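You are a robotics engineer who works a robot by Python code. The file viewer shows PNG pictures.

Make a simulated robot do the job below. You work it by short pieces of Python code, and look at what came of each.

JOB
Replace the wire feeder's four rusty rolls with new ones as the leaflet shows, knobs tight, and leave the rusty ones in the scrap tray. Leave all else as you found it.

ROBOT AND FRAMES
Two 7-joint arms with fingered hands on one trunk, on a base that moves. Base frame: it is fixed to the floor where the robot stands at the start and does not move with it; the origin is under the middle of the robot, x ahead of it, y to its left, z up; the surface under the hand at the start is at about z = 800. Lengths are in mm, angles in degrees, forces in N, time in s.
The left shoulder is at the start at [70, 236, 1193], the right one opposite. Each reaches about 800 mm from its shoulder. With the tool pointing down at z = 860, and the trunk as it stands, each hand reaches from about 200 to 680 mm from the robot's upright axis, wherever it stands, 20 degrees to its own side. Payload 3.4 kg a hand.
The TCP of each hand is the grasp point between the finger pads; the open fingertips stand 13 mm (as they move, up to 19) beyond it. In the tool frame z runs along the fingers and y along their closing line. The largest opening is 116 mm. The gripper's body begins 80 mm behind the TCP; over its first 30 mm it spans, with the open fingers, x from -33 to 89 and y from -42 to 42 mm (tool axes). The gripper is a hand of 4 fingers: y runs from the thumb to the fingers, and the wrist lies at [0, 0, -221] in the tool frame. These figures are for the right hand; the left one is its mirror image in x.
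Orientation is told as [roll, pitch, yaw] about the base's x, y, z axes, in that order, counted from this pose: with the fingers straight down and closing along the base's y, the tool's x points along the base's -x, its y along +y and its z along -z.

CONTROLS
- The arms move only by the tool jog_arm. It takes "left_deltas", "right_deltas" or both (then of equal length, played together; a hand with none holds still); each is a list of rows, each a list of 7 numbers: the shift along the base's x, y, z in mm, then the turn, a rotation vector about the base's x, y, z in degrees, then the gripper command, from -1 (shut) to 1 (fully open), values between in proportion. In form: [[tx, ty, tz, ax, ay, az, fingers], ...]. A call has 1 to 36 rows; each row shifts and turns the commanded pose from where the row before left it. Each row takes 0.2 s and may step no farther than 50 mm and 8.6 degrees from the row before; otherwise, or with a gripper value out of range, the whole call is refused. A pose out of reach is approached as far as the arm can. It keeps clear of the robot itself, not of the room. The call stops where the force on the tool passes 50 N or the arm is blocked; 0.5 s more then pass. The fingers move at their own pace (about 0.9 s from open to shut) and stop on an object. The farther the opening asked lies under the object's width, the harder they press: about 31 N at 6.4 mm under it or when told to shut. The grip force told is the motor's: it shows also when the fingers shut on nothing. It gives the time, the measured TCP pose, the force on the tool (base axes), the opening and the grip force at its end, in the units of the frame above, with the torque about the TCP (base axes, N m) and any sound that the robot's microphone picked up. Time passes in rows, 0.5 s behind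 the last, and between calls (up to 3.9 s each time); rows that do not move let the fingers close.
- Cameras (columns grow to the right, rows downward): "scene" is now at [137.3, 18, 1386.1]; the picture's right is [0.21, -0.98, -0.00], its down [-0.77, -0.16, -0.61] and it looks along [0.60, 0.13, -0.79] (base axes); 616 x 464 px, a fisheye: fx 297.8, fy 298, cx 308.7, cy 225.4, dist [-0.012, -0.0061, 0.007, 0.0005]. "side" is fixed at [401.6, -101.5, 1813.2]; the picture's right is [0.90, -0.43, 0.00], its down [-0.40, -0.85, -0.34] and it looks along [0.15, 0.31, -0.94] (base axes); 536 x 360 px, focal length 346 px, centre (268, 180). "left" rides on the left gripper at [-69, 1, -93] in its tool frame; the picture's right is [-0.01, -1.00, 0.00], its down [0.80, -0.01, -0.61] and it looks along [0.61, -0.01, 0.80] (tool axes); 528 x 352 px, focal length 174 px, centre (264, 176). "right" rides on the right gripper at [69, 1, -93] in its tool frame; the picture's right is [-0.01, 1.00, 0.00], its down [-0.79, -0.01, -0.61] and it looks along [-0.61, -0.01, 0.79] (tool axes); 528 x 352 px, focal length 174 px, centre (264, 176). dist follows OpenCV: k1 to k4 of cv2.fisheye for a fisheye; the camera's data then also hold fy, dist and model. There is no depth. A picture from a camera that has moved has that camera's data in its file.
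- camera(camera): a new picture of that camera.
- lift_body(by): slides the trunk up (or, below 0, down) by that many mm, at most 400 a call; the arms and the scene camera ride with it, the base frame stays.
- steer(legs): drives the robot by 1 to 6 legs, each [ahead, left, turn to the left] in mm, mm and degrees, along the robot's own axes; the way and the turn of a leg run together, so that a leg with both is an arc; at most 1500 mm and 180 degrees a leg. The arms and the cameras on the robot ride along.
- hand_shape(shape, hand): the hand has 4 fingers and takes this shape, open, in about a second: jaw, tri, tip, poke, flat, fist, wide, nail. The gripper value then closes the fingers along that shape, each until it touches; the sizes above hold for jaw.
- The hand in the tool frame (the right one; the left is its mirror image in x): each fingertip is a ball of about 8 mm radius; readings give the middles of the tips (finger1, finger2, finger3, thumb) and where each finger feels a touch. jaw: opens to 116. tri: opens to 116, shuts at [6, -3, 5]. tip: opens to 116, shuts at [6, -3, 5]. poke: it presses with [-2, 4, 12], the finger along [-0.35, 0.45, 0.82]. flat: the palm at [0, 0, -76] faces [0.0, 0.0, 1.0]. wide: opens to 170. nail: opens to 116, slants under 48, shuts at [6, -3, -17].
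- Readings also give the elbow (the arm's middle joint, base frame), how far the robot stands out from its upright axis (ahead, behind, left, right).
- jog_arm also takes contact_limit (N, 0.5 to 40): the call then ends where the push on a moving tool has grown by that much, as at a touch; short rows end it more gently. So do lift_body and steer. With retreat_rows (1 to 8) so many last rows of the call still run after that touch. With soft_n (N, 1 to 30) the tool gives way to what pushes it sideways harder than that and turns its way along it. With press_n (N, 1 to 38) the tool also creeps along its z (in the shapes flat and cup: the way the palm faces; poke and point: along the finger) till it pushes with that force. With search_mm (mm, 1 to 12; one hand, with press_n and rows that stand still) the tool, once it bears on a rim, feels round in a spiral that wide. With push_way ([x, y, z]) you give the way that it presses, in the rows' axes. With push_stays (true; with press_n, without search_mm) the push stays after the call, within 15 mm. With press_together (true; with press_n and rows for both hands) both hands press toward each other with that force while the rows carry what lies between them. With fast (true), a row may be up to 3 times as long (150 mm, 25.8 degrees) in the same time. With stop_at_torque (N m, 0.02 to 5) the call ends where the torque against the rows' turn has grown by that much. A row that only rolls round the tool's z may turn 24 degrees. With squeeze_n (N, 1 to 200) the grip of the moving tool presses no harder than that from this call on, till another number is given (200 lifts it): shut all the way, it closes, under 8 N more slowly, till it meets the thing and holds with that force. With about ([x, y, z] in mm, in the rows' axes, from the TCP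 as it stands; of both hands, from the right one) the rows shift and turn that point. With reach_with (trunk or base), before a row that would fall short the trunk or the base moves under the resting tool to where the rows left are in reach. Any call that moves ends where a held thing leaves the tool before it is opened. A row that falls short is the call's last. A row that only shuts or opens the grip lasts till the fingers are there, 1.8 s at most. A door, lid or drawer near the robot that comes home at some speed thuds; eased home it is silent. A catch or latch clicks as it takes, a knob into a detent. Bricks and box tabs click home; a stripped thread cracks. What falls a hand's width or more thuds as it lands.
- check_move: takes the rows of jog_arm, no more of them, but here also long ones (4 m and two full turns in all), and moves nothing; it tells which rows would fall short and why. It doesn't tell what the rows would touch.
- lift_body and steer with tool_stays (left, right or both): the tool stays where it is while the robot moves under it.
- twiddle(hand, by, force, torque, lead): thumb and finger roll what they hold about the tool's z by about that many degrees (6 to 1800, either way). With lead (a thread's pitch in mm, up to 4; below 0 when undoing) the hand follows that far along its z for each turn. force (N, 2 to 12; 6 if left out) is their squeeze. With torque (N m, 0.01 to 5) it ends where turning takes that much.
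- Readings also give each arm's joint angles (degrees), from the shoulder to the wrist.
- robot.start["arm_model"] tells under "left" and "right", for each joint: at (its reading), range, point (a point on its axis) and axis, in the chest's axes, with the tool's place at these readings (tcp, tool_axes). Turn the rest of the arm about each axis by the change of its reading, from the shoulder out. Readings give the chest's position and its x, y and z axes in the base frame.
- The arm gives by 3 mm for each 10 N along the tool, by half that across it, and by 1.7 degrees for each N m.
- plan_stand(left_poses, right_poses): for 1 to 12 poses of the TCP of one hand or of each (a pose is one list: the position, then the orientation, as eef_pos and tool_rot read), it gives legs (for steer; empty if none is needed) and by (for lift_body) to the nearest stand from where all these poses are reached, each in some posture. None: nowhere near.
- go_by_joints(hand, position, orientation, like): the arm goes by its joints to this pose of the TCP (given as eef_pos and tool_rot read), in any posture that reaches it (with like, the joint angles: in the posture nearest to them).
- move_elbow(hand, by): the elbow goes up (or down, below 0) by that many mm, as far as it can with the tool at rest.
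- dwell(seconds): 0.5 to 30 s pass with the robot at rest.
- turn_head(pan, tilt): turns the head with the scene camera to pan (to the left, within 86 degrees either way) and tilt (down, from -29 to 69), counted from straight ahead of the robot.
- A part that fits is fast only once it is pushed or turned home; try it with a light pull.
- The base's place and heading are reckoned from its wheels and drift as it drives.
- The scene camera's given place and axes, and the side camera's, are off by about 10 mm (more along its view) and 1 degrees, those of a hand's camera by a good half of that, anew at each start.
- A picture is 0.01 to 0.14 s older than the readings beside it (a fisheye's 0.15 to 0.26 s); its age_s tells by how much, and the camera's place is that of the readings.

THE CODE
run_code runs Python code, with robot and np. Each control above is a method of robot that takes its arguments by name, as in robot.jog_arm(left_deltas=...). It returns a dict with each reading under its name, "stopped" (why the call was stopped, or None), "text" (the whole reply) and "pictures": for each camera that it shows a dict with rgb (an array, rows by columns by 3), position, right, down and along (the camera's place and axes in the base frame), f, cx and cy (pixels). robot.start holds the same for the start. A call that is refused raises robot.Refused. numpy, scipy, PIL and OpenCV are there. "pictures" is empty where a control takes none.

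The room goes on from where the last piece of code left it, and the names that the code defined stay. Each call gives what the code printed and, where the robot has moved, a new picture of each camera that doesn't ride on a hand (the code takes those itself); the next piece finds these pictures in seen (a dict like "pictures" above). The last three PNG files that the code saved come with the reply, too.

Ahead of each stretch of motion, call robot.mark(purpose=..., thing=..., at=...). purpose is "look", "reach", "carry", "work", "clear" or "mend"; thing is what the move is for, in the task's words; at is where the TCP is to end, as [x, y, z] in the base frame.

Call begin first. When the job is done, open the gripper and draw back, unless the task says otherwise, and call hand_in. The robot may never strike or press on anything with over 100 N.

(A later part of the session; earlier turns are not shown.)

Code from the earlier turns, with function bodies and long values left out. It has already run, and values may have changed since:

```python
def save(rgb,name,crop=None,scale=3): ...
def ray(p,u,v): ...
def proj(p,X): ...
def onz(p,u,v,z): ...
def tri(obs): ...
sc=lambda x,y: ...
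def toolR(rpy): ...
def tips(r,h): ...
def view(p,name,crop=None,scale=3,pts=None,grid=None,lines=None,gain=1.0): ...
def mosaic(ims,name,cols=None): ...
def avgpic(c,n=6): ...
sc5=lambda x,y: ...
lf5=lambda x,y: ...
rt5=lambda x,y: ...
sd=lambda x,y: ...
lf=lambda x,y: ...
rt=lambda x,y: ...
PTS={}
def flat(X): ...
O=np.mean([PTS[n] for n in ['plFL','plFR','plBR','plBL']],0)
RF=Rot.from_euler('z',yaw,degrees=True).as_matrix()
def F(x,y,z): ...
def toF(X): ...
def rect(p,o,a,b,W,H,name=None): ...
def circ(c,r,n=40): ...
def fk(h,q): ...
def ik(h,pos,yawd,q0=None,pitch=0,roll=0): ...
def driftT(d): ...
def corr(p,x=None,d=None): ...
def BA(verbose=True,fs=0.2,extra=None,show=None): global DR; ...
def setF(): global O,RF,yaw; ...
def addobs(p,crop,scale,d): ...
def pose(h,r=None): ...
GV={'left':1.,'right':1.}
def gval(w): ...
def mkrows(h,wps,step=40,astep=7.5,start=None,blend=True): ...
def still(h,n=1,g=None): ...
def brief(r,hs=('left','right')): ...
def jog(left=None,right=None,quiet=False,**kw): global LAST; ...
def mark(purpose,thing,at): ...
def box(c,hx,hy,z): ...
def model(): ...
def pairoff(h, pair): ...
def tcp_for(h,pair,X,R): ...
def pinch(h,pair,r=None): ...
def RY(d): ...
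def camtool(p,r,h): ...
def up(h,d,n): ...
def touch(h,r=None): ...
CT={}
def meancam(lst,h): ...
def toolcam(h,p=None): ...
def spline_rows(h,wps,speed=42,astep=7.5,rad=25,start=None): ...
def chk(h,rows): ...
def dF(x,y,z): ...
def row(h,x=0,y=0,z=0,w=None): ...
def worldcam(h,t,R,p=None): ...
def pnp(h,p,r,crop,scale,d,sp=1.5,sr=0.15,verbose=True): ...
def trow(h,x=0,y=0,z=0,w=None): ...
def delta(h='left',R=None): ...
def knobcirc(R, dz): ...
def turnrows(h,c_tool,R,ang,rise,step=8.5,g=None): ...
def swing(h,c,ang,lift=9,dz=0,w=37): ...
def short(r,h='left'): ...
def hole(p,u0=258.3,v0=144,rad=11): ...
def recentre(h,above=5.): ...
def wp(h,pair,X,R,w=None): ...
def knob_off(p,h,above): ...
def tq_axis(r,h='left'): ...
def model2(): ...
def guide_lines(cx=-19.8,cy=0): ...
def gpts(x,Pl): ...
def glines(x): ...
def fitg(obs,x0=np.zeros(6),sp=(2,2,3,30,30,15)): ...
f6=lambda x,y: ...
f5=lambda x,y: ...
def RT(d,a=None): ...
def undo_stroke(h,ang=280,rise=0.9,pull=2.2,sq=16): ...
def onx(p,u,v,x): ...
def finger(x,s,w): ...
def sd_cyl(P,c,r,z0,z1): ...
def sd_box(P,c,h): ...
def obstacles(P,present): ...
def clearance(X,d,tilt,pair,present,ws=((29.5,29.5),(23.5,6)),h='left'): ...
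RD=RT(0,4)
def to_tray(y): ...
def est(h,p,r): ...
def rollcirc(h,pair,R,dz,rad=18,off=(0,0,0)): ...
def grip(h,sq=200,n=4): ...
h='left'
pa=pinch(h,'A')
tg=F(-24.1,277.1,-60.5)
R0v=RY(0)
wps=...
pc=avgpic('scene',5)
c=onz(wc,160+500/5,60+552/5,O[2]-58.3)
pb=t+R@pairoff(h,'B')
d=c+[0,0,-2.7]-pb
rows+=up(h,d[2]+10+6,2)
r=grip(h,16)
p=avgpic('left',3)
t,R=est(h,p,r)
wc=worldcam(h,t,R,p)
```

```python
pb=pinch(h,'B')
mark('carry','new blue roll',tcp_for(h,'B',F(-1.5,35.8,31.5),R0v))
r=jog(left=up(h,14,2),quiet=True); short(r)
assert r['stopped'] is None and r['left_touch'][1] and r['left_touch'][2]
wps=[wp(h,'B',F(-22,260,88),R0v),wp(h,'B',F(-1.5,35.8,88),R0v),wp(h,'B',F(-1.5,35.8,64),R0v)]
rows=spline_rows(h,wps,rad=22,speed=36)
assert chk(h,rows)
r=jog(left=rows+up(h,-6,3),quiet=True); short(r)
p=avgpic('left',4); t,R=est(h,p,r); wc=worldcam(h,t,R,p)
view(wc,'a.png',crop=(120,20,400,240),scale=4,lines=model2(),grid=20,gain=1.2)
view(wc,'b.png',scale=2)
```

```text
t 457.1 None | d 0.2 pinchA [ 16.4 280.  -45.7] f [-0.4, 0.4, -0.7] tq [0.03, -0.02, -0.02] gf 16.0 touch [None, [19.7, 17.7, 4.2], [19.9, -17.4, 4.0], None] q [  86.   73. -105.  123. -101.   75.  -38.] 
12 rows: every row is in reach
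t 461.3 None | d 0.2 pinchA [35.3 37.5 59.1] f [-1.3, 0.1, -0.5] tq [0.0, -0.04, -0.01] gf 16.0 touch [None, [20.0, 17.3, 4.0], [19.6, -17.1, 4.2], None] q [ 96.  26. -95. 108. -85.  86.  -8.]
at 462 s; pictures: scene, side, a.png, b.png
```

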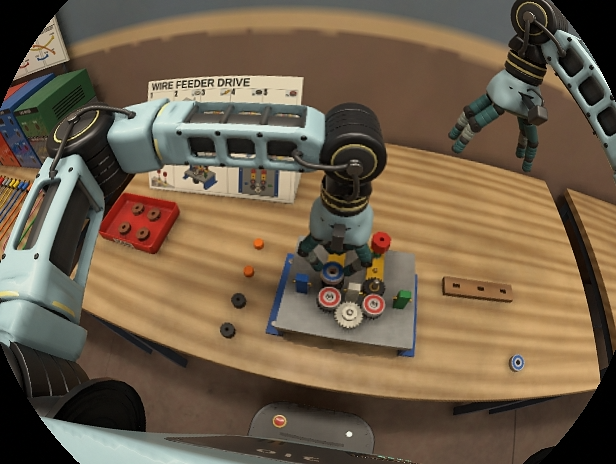

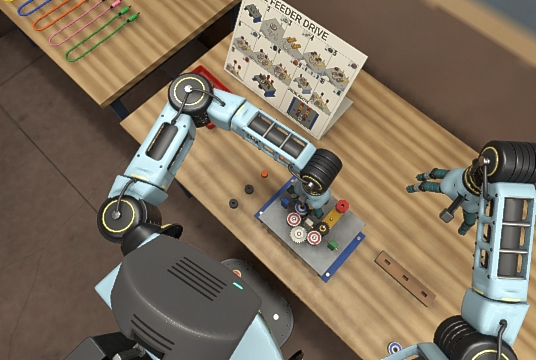

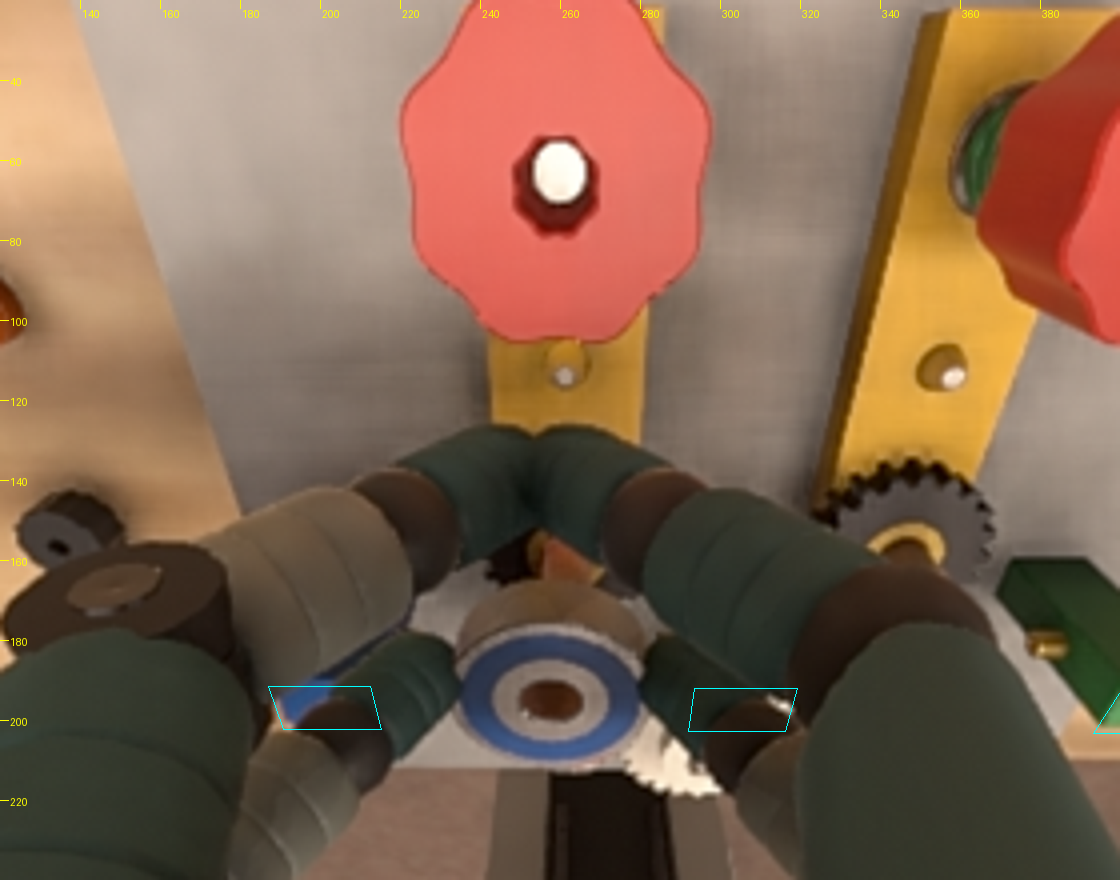

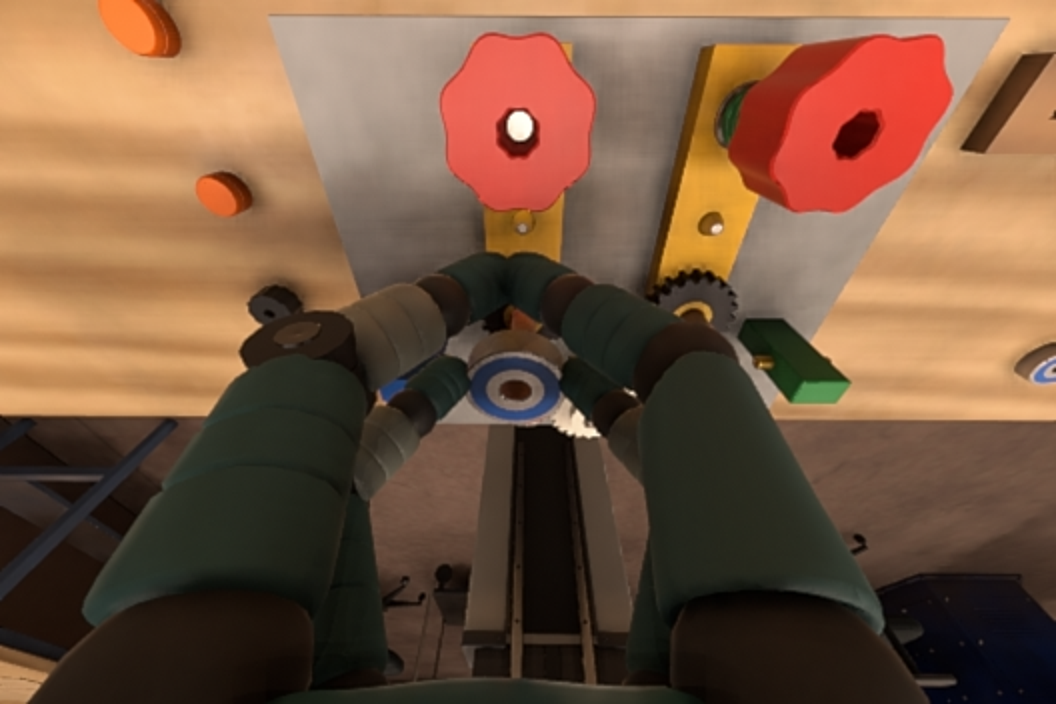

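```python
t,R=pnp(h,p,r,(120,20),4,{'pinL':(565,376),'pinR':(954,377),'rdL':(557,186),'rdR':(1236,188),'plBL':(58,-52),'plBR':(1538,-44),(-13.8,-73.3,0):(1012,560)})
pb=t+R@pairoff(h,'B'); wc=worldcam(h,t,R,p)
for dz in (1,2,3,4):
    b=onz(wc,120+551.5/4,20+700/4,pb[2]+dz); print(toF(pb),toF(b))
b=onz(wc,120+551.5/4,20+700/4,pb[2]+2)
view(wc,'a.png',crop=(215,140,305,225),scale=10,lines=[circ(b,17),circ(b,5.6),circ(b-[0,0,12],17),circ(F(-1.5,35.8,41.5),5),circ(F(-1.5,35.8,22.2),5)],grid=20,gain=1.4)
pc=avgpic('scene',5); view(corr(pc),'b.png',crop=(295,235,385,320),scale=10)
```

```text
read [16.5 35.6 63.3] cam [15.9 36.5 63. ] pnp [15.2 36.4 63.5] rot [0.21, 0.07, 20.76] res [-0.1, -0.4, -0.3, -0.1, 0.3, -0.1, 0.1, 0.4, -0.3, 1.1, 0.4, -0.1, -1.5, -1.4]
[-4.1 36.3 58.5] [-7.5 37.7 59.5]
[-4.1 36.3 58.5] [-6.5 37.6 60.5]
[-4.1 36.3 58.5] [-5.5 37.6 61.5]
[-4.1 36.3 58.5] [-4.6 37.5 62.5]
at 465 s; pictures: a.png, b.png
```

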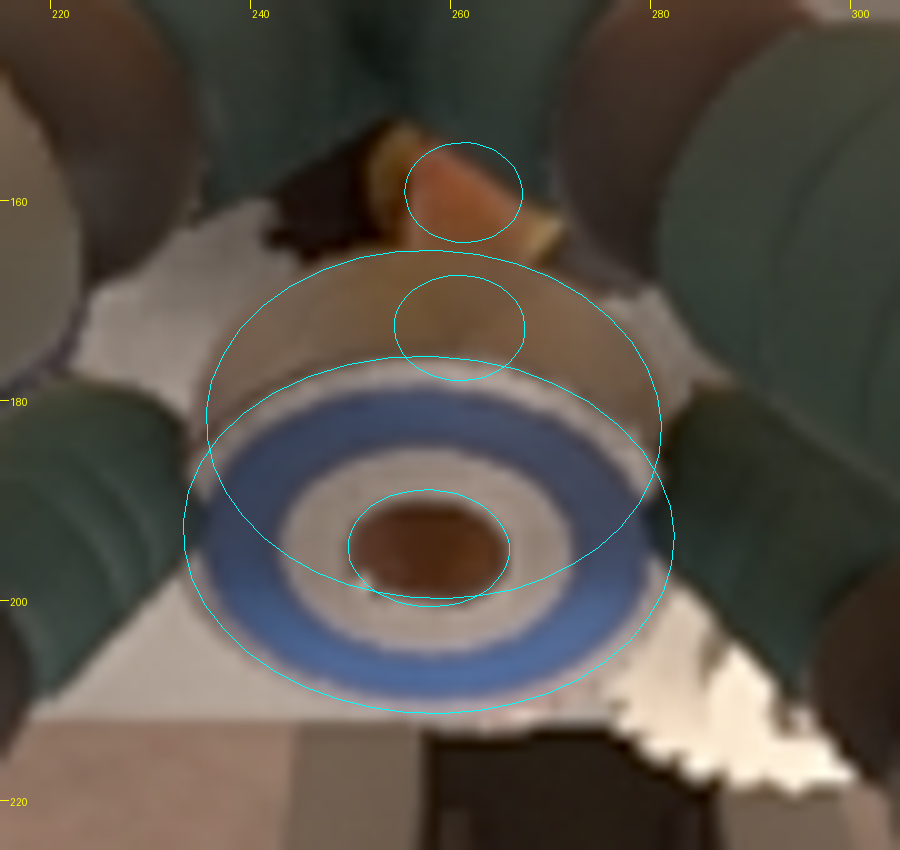

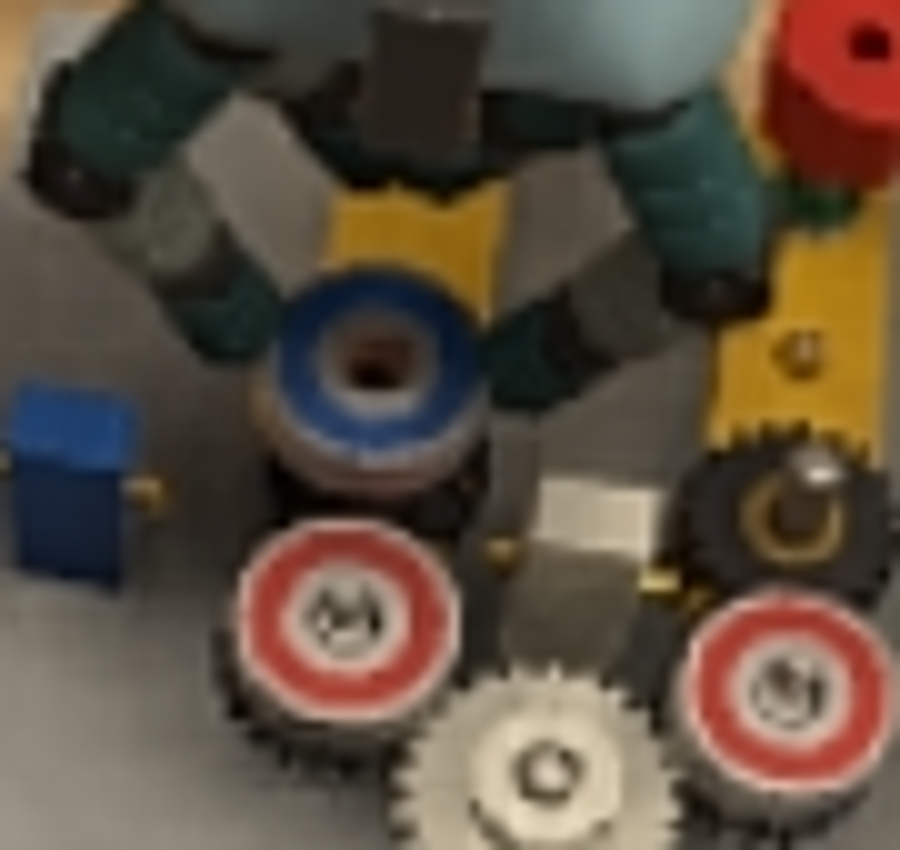

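```python
def scene_ray_pt(pc,crop,scale,refs,xy):
    q=corr(pc); offs=[]
    for k,v in refs.items():
        X=PTS[k] if isinstance(k,str) else F(*k)
        offs.append(proj(q,X)-(np.array(crop)+np.array(v)/scale))
    offs=np.array(offs); print('scene offsets',np.round(offs,2).tolist())
    uv=np.array(crop)+np.array(xy)/scale+offs.mean(0)
    return q,uv
def tri2(q1,uv1,q2,uv2):
    A=np.zeros((3,3));bb=np.zeros(3)
    for q,uv in((q1,uv1),(q2,uv2)):
        d=ray(q,*uv); d=d/np.linalg.norm(d); M=np.eye(3)-np.outer(d,d); A+=M; bb+=M@q['position']
    X=np.linalg.solve(A,bb); print('tri res',np.round(proj(q1,X)-uv1,2),np.round(proj(q2,X)-uv2,2)); return X
q,uv=scene_ray_pt(pc,(295,235),10,{(-38.4,35.9,34.3):(349,615),(-38.5,-35.8,34.3):(786,690),'axR':(816,467),'pinR':(801,350),'rdR':(871,42)},(375,358))
X=tri2(q,uv,wc,(120+551.5/4,20+700/4)); print(toF(X))
```

```text
scene offsets [[-0.58, 0.01], [0.21, -0.26], [0.11, -0.29], [0.63, -0.81], [-0.18, -0.05]]
tri res [0.1 0. ] [-0.3 -0. ]
[-5.9 37.8 61.1]
at 465 s; pictures: none, as the robot has not moved
```

```python
btool=R.T@(X-t); print(btool)
d=F(-1.5,35.8,55.5)-X
r=jog(left=[[float(d[0]),float(d[1]),float(d[2]/2),0,0,0,GV[h]],[0,0,float(d[2]/2),0,0,0,GV[h]]],contact_limit=3,quiet=True); short(r)
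p=avgpic('left',4); t,R=est(h,p,r); wc=worldcam(h,t,R,p)
view(wc,'a.png',crop=(120,0,520,240),scale=3,lines=model2(),grid=20,gain=1.2)
pc=avgpic('scene',5); view(corr(pc),'b.png',crop=(295,235,385,320),scale=10)
```

```text
[21.1  1.5  2.4]
t 467.6 None | d 0.2 pinchA [38.6 36.1 55.9] f [0.2, -0.4, -1.1] tq [0.03, -0.02, -0.04] gf 16.5 touch [None, [20.0, 18.2, 3.3], [20.1, -16.8, 4.0], None] q [ 96.  26. -95. 107. -86.  86.  -9.]
at 470 s; pictures: scene, side, a.png, b.png
```

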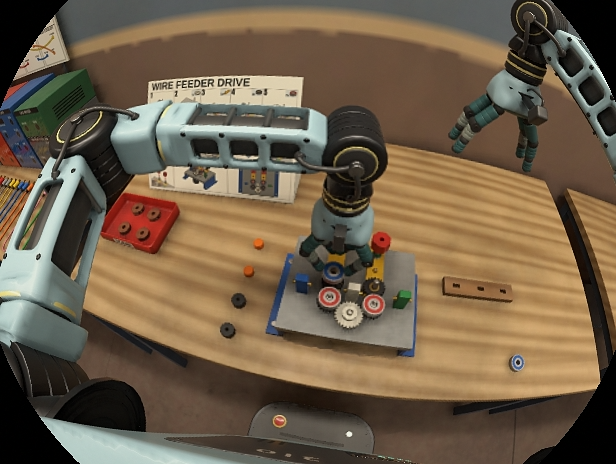

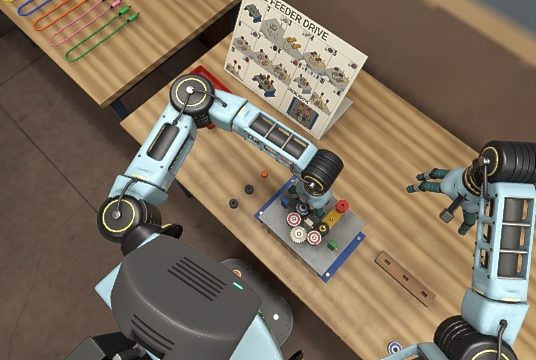

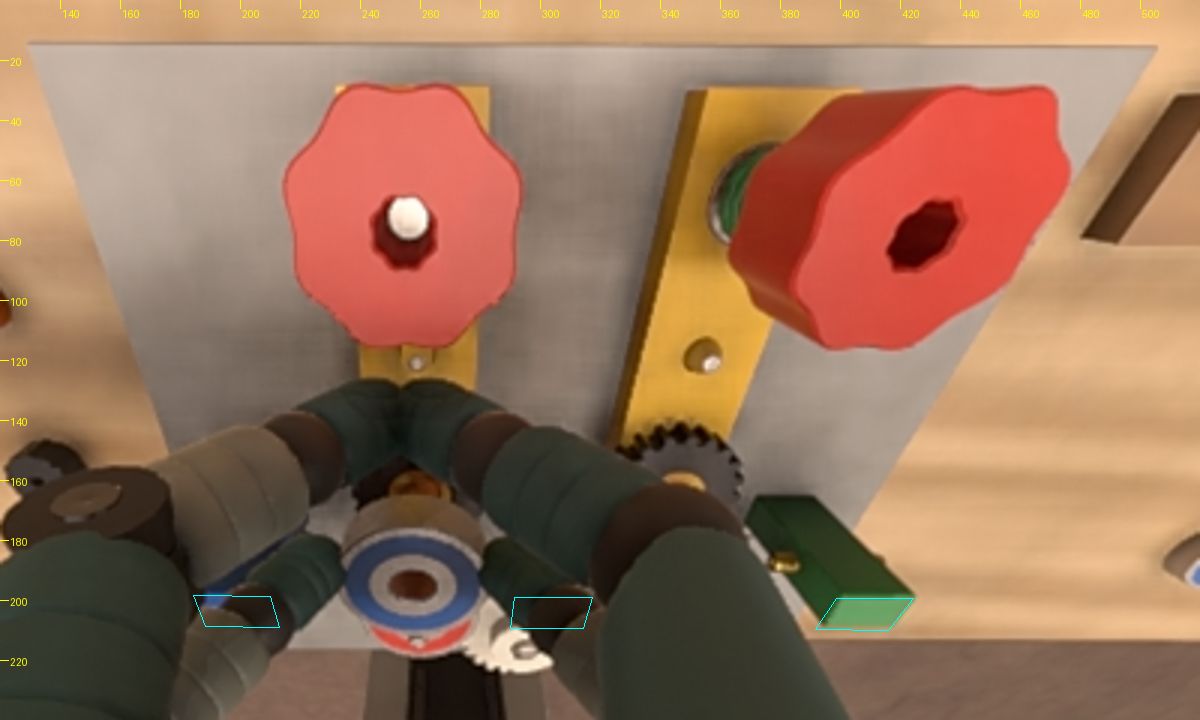

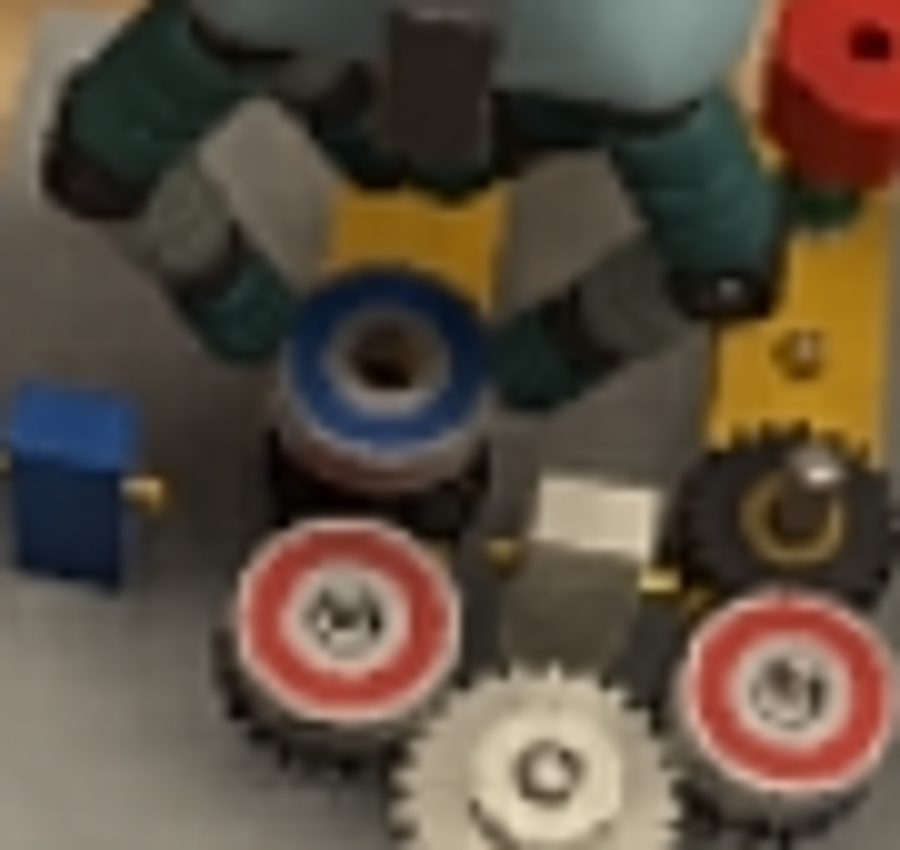

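```python
t,R=pnp(h,p,r,(120,0),3,{'pinL':(416,363),'pinR':(711,363),'rdL':(405,232),'rdR':(927,234),'plBL':(27,42),'plBR':(1158,46),(-13.8,-73.3,0):(756,496),'stL':(417,643)})
wc=worldcam(h,t,R,p); print(toF(t+R@btool), proj(wc,t+R@btool), (120+413/3,585/3))
q,uv=scene_ray_pt(pc,(295,235),10,{(-38.4,35.9,34.3):(349,615),(-38.5,-35.8,34.3):(786,690),'axR':(816,467),'pinR':(801,350),'rdR':(871,42)},(386,359))
X=tri2(q,uv,wc,(120+413/3,585/3)); print(toF(X))
```

```text
read [19.8 34.2 60.1] cam [20.3 34.5 58.8] pnp [18.5 34.7 58.6] rot [0.2, 0.12, 20.74] res [-0.0, -0.6, 0.1, -0.1, 0.2, 0.0, -0.0, 0.3, -0.0, 0.4, 0.2, -0.2, -1.2, -1.3, -0.1, 0.4]
[-2.6 36.1 56.3] [257.6 195. ] (257.66666666666663, 195.0)
scene offsets [[-0.58, -0.0], [0.21, -0.27], [0.11, -0.3], [0.63, -0.82], [-0.18, -0.06]]
tri res [0.1 0. ] [-0.2 -0. ]
[-2.8 36.2 56. ]
at 470 s; pictures: none, as the robot has not moved
```

```python
r=jog(left=[row(h,1.2,-0.35,-0.5)]+up(h,-24,12),contact_limit=4,quiet=True); short(r)
p=avgpic('left',4); t,R=est(h,p,r); wc=worldcam(h,t,R,p); print(toF(t+R@btool))
view(wc,'a.png',crop=(120,0,520,240),scale=3,lines=model2(),grid=20,gain=1.2)
pc=avgpic('scene',3); view(corr(pc),'b.png',crop=(295,235,385,320),scale=10)
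```

```text
t 475.1 stopped in row 13 (left hand): the force on the tool changed by as much as was asked; the commanded pose now lies on the row's line, as far along as the tool got | d 0.1 pinchA [39.8 35.2 31.1] f [0.8, 0.6, 2.9] tq [0.02, 0.04, -0.03] gf 15.4 touch [None, [20.3, 19.8, 4.8], [20.3, -15.7, 3.9], None] q [ 95.  25. -98. 106. -87.  83.  -9.] 
[ 0.1 35.  33.3]
at 477 s; pictures: scene, side, a.png, b.png
```

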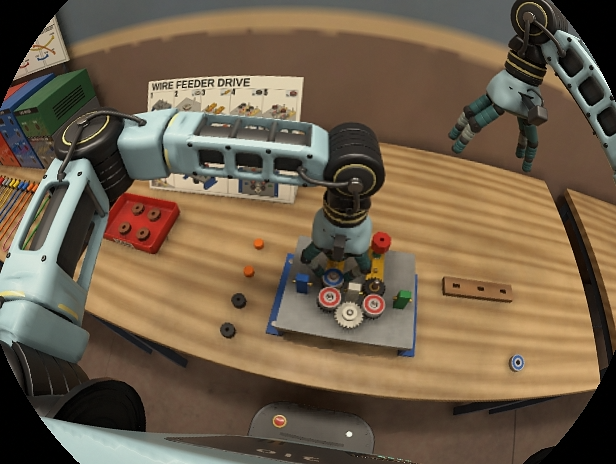

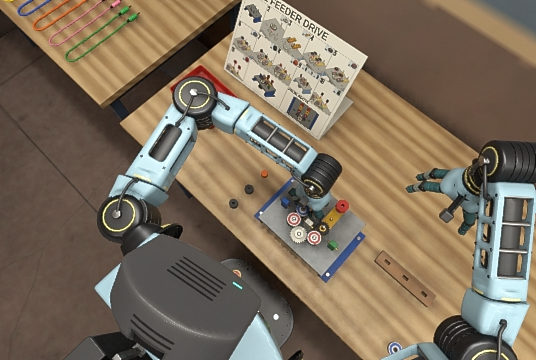

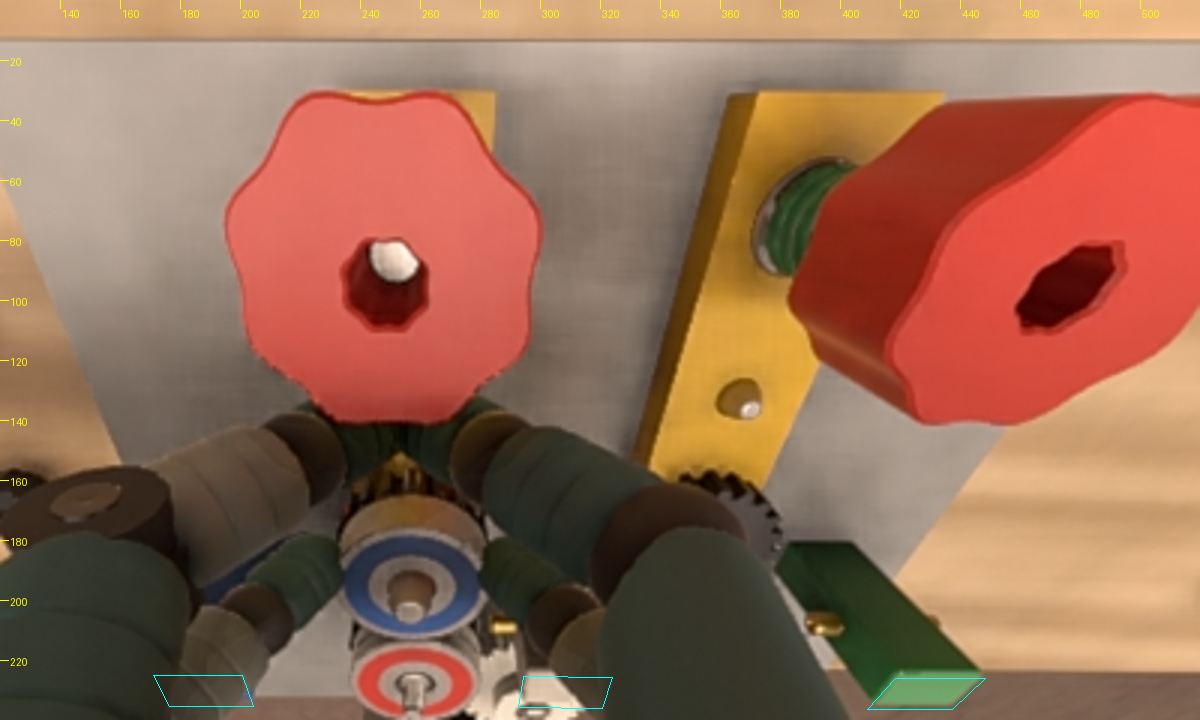

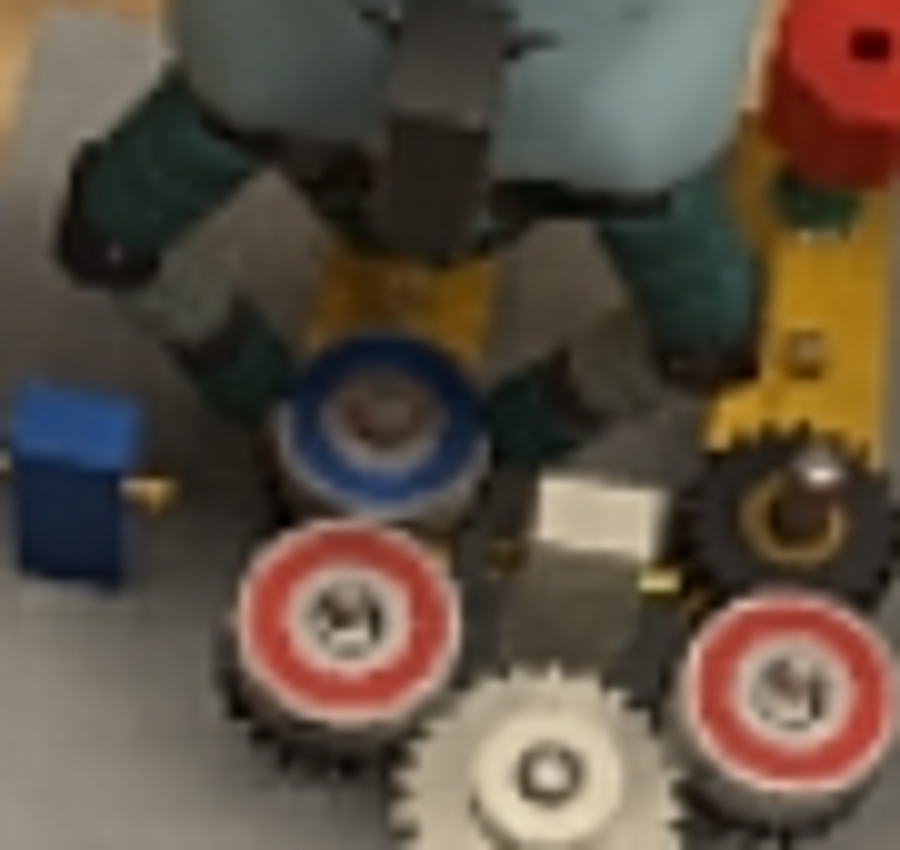

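```python
pb=pinch(h,'B')
mark('clear','new blue roll',pose(h)[0]+[0,0,55])
r=jog(left=[row(h,w=40)],quiet=True); short(r)
r=jog(left=up(h,14,2),quiet=True); short(r)
if r['stopped']: 
    r=jog(left=up(h,14,2),quiet=True); short(r)
assert r['stopped'] is None and not r.get('left_touch')
tgK=F(-45.9,201.5,-54.5); RK=RT(78)
wps=[wp(h,'B',pb*[1,1,0]+[0,0,O[2]+92],R0v,40),wp(h,'A',F(-25,170,92),RT(45,10),38),wp(h,'A',tgK+[0,0,65],RK,38),wp(h,'A',tgK+[0,0,28],RK,38)]
rows=spline_rows(h,wps,rad=20)
assert chk(h,rows)
mark('reach','black knob',tcp_for(h,'A',tgK,RK))
r=jog(left=rows+up(h,-6,2),quiet=True); short(r)
pK=avgpic('left',4); rK=r; t,R=est(h,pK,r); wc=worldcam(h,t,R,pK)
view(wc,'a.png',crop=(160,40,360,220),scale=5,lines=[circ(F(-45.9,201.5,-49),13)],grid=20,gain=1.4)
pc=avgpic('scene',3); view(pc,'b.png',crop=(270,215,430,355),scale=6)
```

```text
t 478.2 None | d 0.3 pinchA [40.  33.2 30.2] f [0.0, 0.89, 1.16] tq [-0.01, -0.08, 0.0] gf 0.1 touch None q [ 95.  25. -98. 106. -88.  83.  -9.] 
t 479.1 None | d 0.3 pinchA [40.5 32.5 44.6] f [0.8, -0.7, 1.1] tq [-0.02, 0.03, 0.06] gf 0.1 touch None q [ 96.  26. -97. 106. -86.  84.  -9.] 
14 rows: every row is in reach
t 483.4 None | d 77.7 pinchA [-46.2 202.8 -32.3] f [0.0, -0.8, 0.7] tq [0.01, 0.04, 0.02] gf 0.0 touch None q [  86.   74. -104.  131.  -89.   64.   42.]
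at 483 s; pictures: scene, side, a.png, b.png
```

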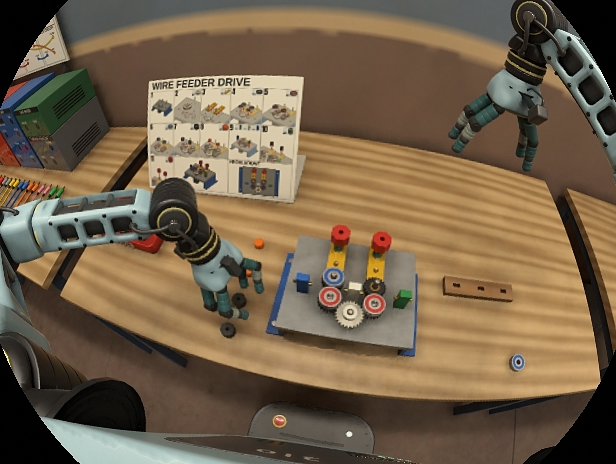

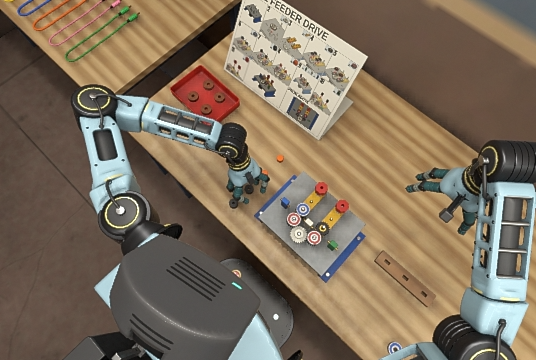

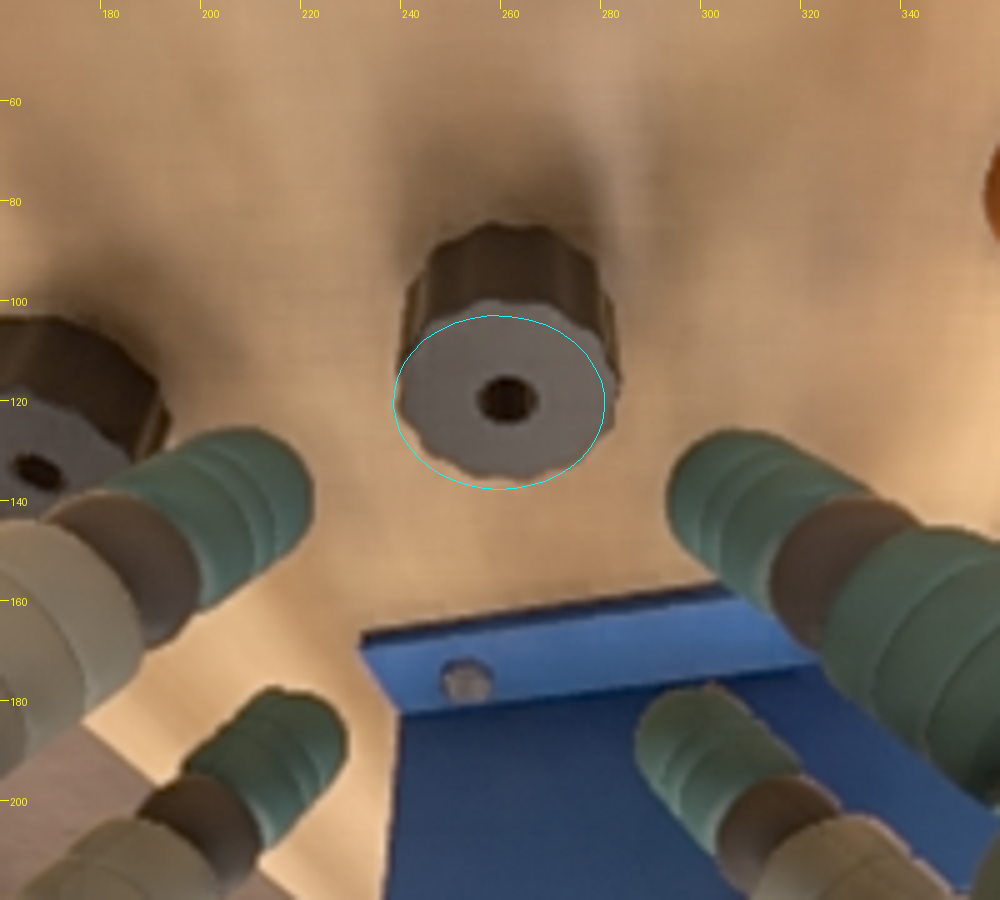

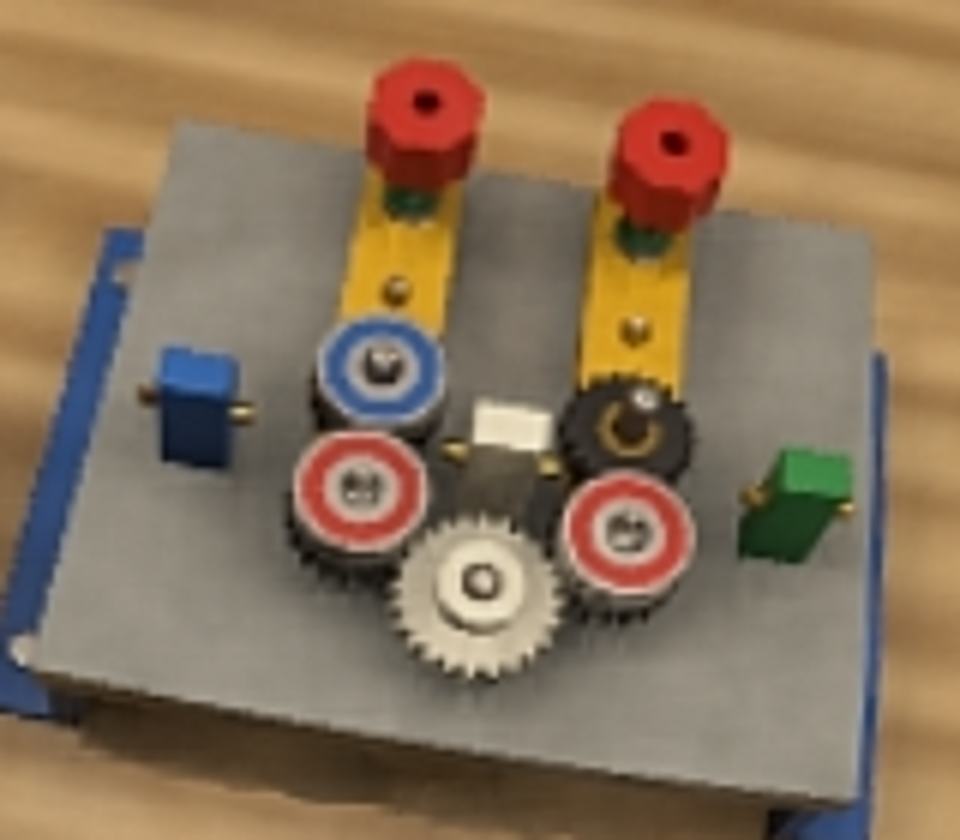

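```python
g='right'
print(toF(pose(g)[0]),delta(g), CT['right'])
tgB=F(-93.4,-376.2,-61); R180=RY(180)
wps=[wp(g,'B',F(40,-290,150),RY(90),80),wp(g,'B',tgB+[0,0,90],RY(172),52),wp(g,'B',tgB+[0,0,40],R180,50)]
rowsR=spline_rows(g,wps,rad=30,astep=8)
print(len(rowsR)); print(robot.check_move(right_deltas=rowsR+up(g,-40,2))['text'])
# and on to the feeder
end=(tcp_for(g,'B',tgB,R180),R180)
rows2=mkrows(g,[(tcp_for(g,'B',tgB+[0,0,150],R180),None,None),(tcp_for(g,'B',F(-1.5,-35.8,88),R180),None,None),(tcp_for(g,'B',F(-1.5,-35.8,30),R180),None,None)],step=400,start=end)
print(robot.check_move(right_deltas=rowsR+up(g,-40,1)+rows2)['text'])
```

```text
[ 159.7 -189.5  229.5] -0.46659876312909887 (array([ 69.5,   0.6, -93. ]), array([[-0. , -0.8, -0.6],
       [ 1. , -0. , -0. ],
       [ 0. , -0.6,  0.8]]))
24
every row is in reach
right fingertips at the last pose, as now bent (base frame): [[709.0, -392.0, 809.0], [674.0, -405.0, 809.0], [628.0, -281.0, 809.0], [663.0, -268.0, 809.0]]
every row is in reach
right fingertips at the last pose, as now bent (base frame): [[677.0, -41.0, 900.0], [641.0, -54.0, 900.0], [595.0, 70.0, 900.0], [631.0, 83.0, 900.0]]
at 483 s; pictures: scene, side
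```

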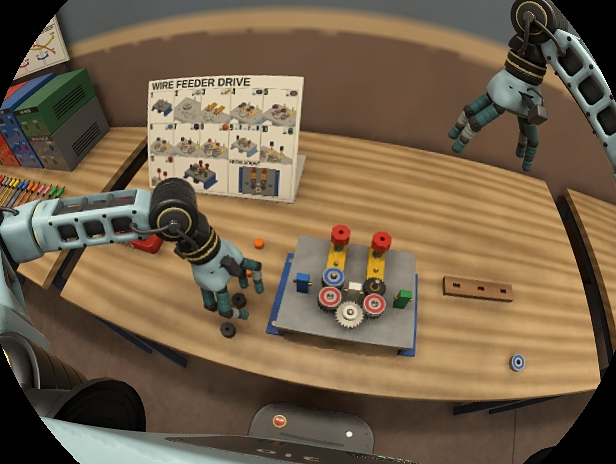

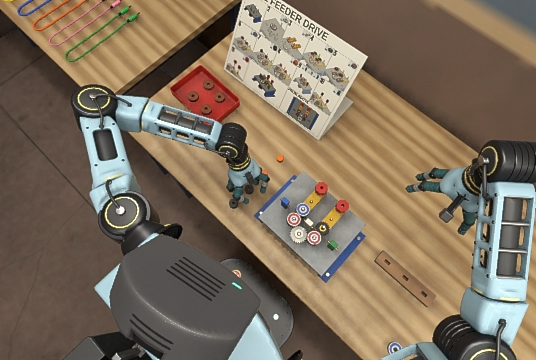

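```python
mark('reach','new blue roll',tcp_for(g,'B',tgB,R180))
r=jog(right=rowsR+up(g,-8,2),quiet=True); short(r,g); print(r['right_fingertips'],r['right_opening'])
p=avgpic('right',4); t,R=est(g,p,r); wc=worldcam(g,t,R,p)
view(wc,'a.png',crop=(160,60,360,240),scale=5,lines=[circ(F(-93.4,-376.2,-58.3),17)],pts=[t+R@np.array(x) for x in r['right_fingertips']],grid=20)
view(wc,'b.png',scale=2)
```

```text
t 489.6 None | d -179.9 pinchA [ -56.6 -377.5  -26.9] f [0.1, 0.3, -0.1] tq [0.02, 0.0, -0.01] gf 0.0 touch None q [  78.  100.  -95.  131. -100.   76.  -58.] 
[[18.6, 66.0, 3.9], [-18.9, 65.0, 4.1], [-19.3, -65.8, 5.4], [18.9, -66.6, 5.2]] 115.4
at 490 s; pictures: scene, side, a.png, b.png
```

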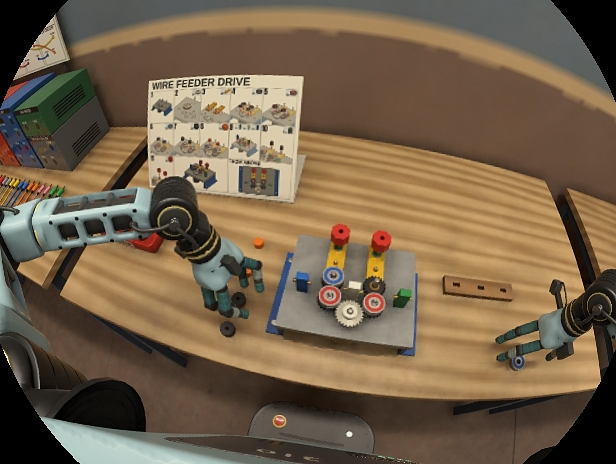

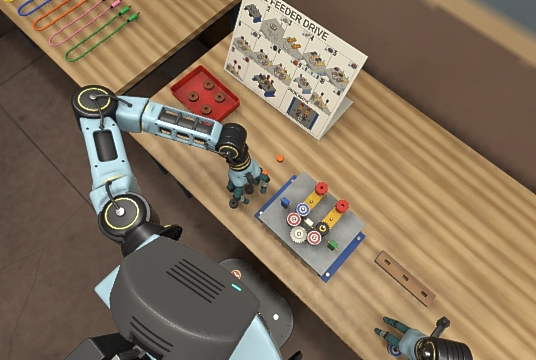

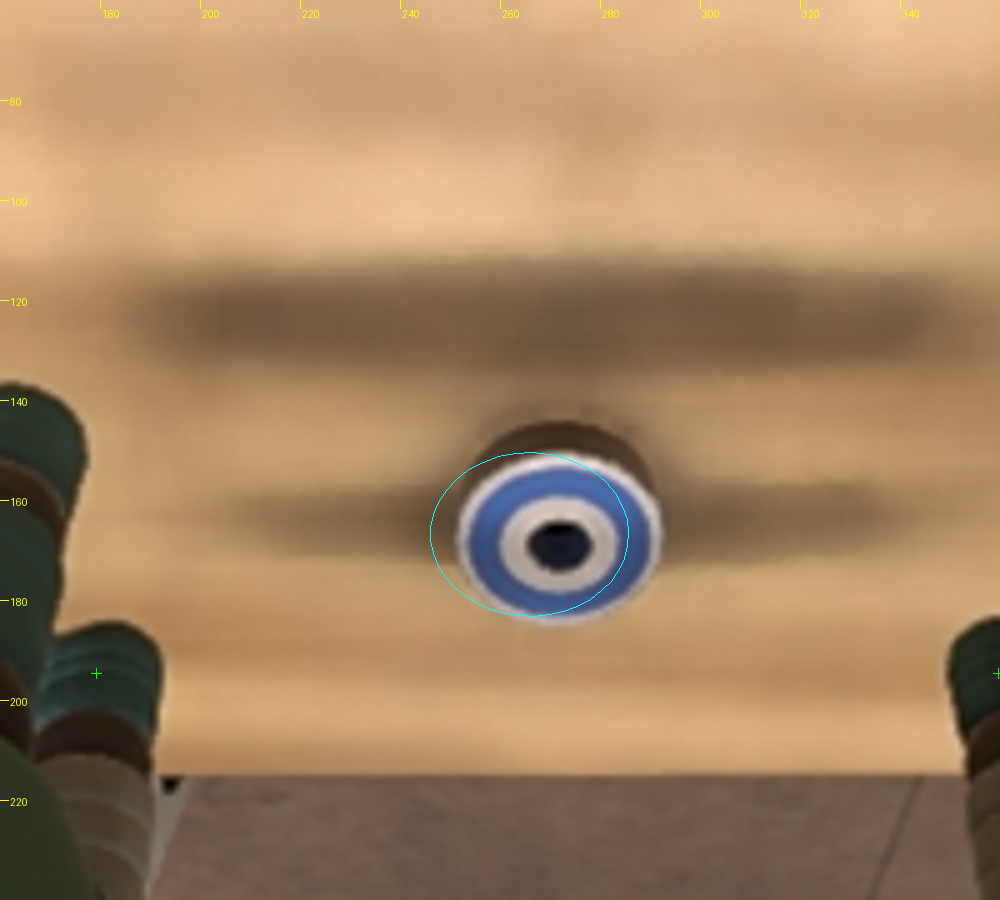

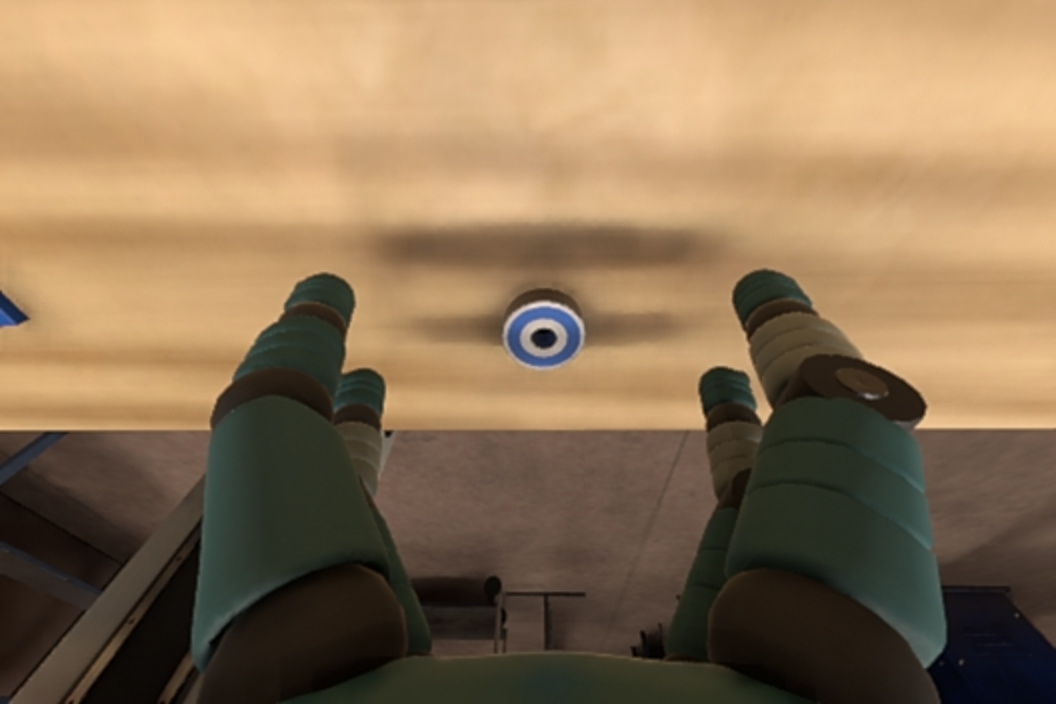

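```python
c=onz(wc,160+560.5/5,60+546/5,O[2]-58.3); pb=t+R@pairoff(g,'B'); print(toF(c),toF(pb))
cF=toF(c); cF[1]+=1.2; c=F(*cF)
d=c+[0,0,-2.9]-pb; print(d@RF)
rows=[[float(d[0]),float(d[1]),-6.,0,0,0,gval(90)],[0,0,float((d[2]+12)/2),0,0,0,gval(65)],[0,0,float((d[2]+12)/2),0,0,0,gval(47)]]
r=jog(right=rows,quiet=True); short(r,g)
p=avgpic('right',3); t,R=est(g,p,r); wc=worldcam(g,t,R,p); print(toF(t+R@pairoff(g,'B')),toF(c))
view(wc,'a.png',crop=(170,90,370,240),scale=5,lines=[circ(c,17)],pts=[t+R@np.array(x) for x in r['right_fingertips']],grid=20)
```

```text
[ -94.7 -381.5  -58.3] [ -95.7 -378.3  -27.8]
[  1.   -2.  -33.4]
t 490.8 None | d -179.9 pinchA [ -56.8 -380.3  -55.1] f [0.4, -0.1, -0.1] tq [-0.01, -0.02, -0.01] gf 8.2 touch None q [  75.   98.  -97.  129. -102.   72.  -58.] 
[ -95.5 -380.8  -55.6] [ -94.7 -380.3  -58.3]
at 491 s; pictures: scene, side, a.png
```

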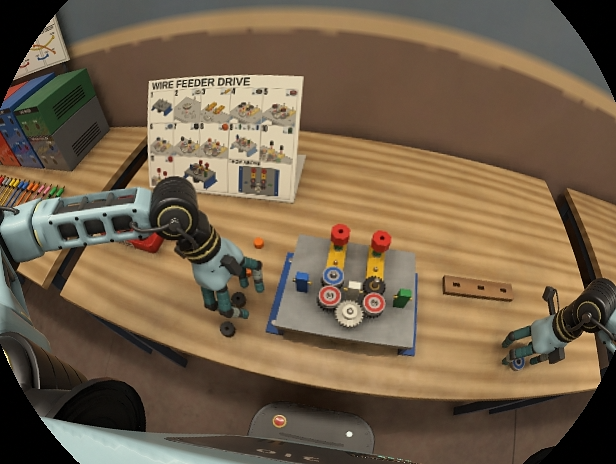

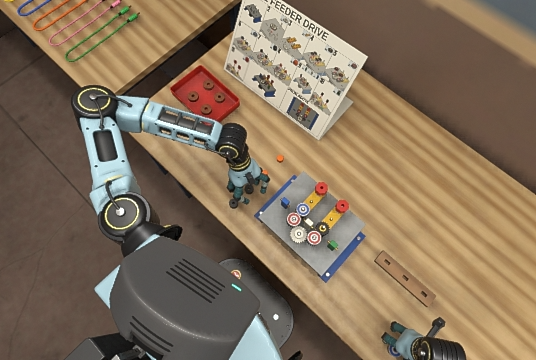

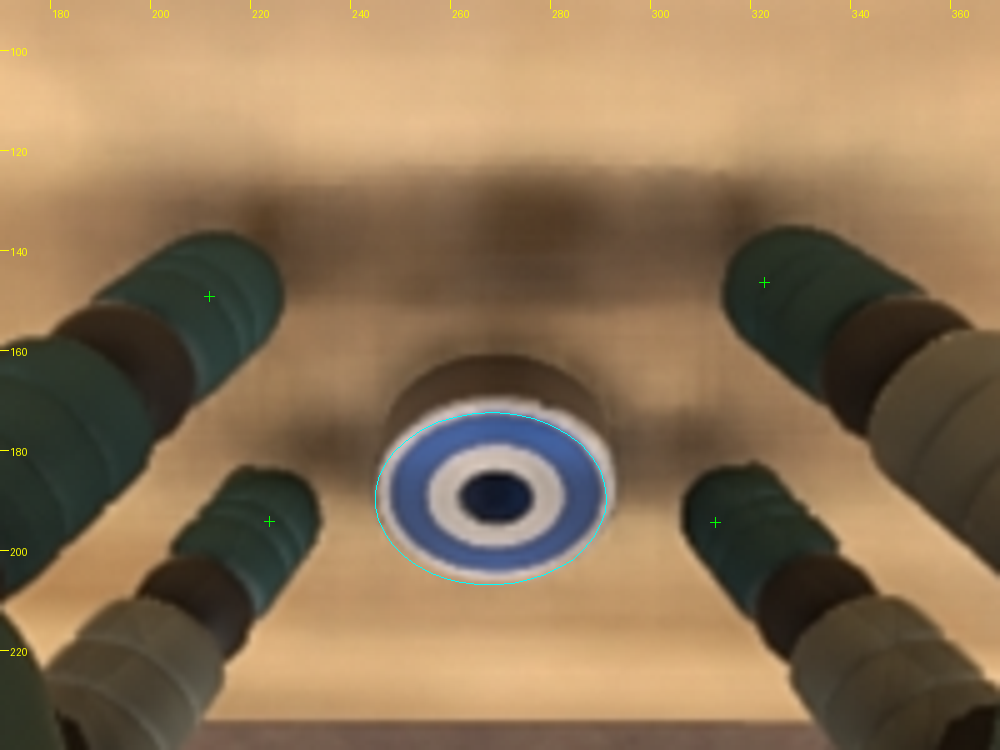

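```python
c=onz(wc,170+496/5,90+497/5,O[2]-58.3); pb=t+R@pairoff(g,'B'); print(toF(c),toF(pb), toF(pose(g)[0]))
# size check: blue ring outer width, compared with the left camera's
qL=toolcam('left'); XL=np.array([21.1,1.5,2.4]); 
print('left ring radius', (649-205)/10/2/np.linalg.norm(proj(qL,XL+[0,1,0])-proj(qL,XL)))
for z in (-61,-58.3,-56):
    cc=onz(wc,170+496/5,90+497/5,O[2]+z); print(z,toF(cc),(602-390)/5/2/np.linalg.norm(proj(wc,cc+RF[:,1])-proj(wc,cc)))
print(r['right_fingertips'])
```

```text
[ -93.  -381.1  -58.3] [ -95.5 -380.8  -55.6] [ -75.7 -381.3  -50.4]
left ring radius 15.319397073991558
-61 [ -95.4 -381.2  -61. ] 15.935102172491554
-58.3 [ -93.  -381.1  -58.3] 15.49530845360349
-56 [ -90.9 -381.1  -56. ] 15.120669359735881
[[19.3, 32.0, 5.1], [-19.1, 32.0, 4.8], [-19.0, -32.8, 5.2], [18.5, -33.9, 4.2]]
at 491 s; pictures: none, as the robot has not moved
```

```python
r=jog(right=[row(g,2.5,0.3,-2.2),row(g,0,0,-2.8,w=44)],contact_limit=3,quiet=True); short(r,g)
r=grip(g,16); short(r,g); print(r['right_fingertips'],r['right_opening'],toF(pinch(g,'B')))
p=avgpic('right',3); t,R=est(g,p,r); wc=worldcam(g,t,R,p); print(toF(t+R@pairoff(g,'B')))
view(wc,'a.png',crop=(170,90,370,240),scale=5,lines=[circ(c,17)],pts=[t+R@np.array(x) for x in r['right_fingertips']],grid=20)
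```

```text
t 491.8 None | d -179.9 pinchA [ -54.5 -380.7  -59.1] f [-0.7, 0.3, 0.2] tq [0.0, 0.02, -0.02] gf 0.1 touch None q [  74.   97.  -98.  128. -103.   71.  -57.] 
t 497.6 None | d -179.9 pinchA [ -54.2 -379.9  -59.5] f [0.08, -0.03, -0.32] tq [0.01, 0.02, 0.02] gf 16.0 touch [None, [-19.5, 18.0, 4.7], [-19.2, -18.0, 4.4], None] q [  74.   97.  -98.  128. -103.   71.  -57.] 
[[18.9, 5.5, 3.7], [-18.4, 24.1, 3.7], [-18.8, -23.2, 4.5], [19.3, -4.0, 4.5]] 8.1 [ -91.9 -379.7  -59.3]
[ -93.7 -379.   -60.2]
at 498 s; pictures: scene, side, a.png
```

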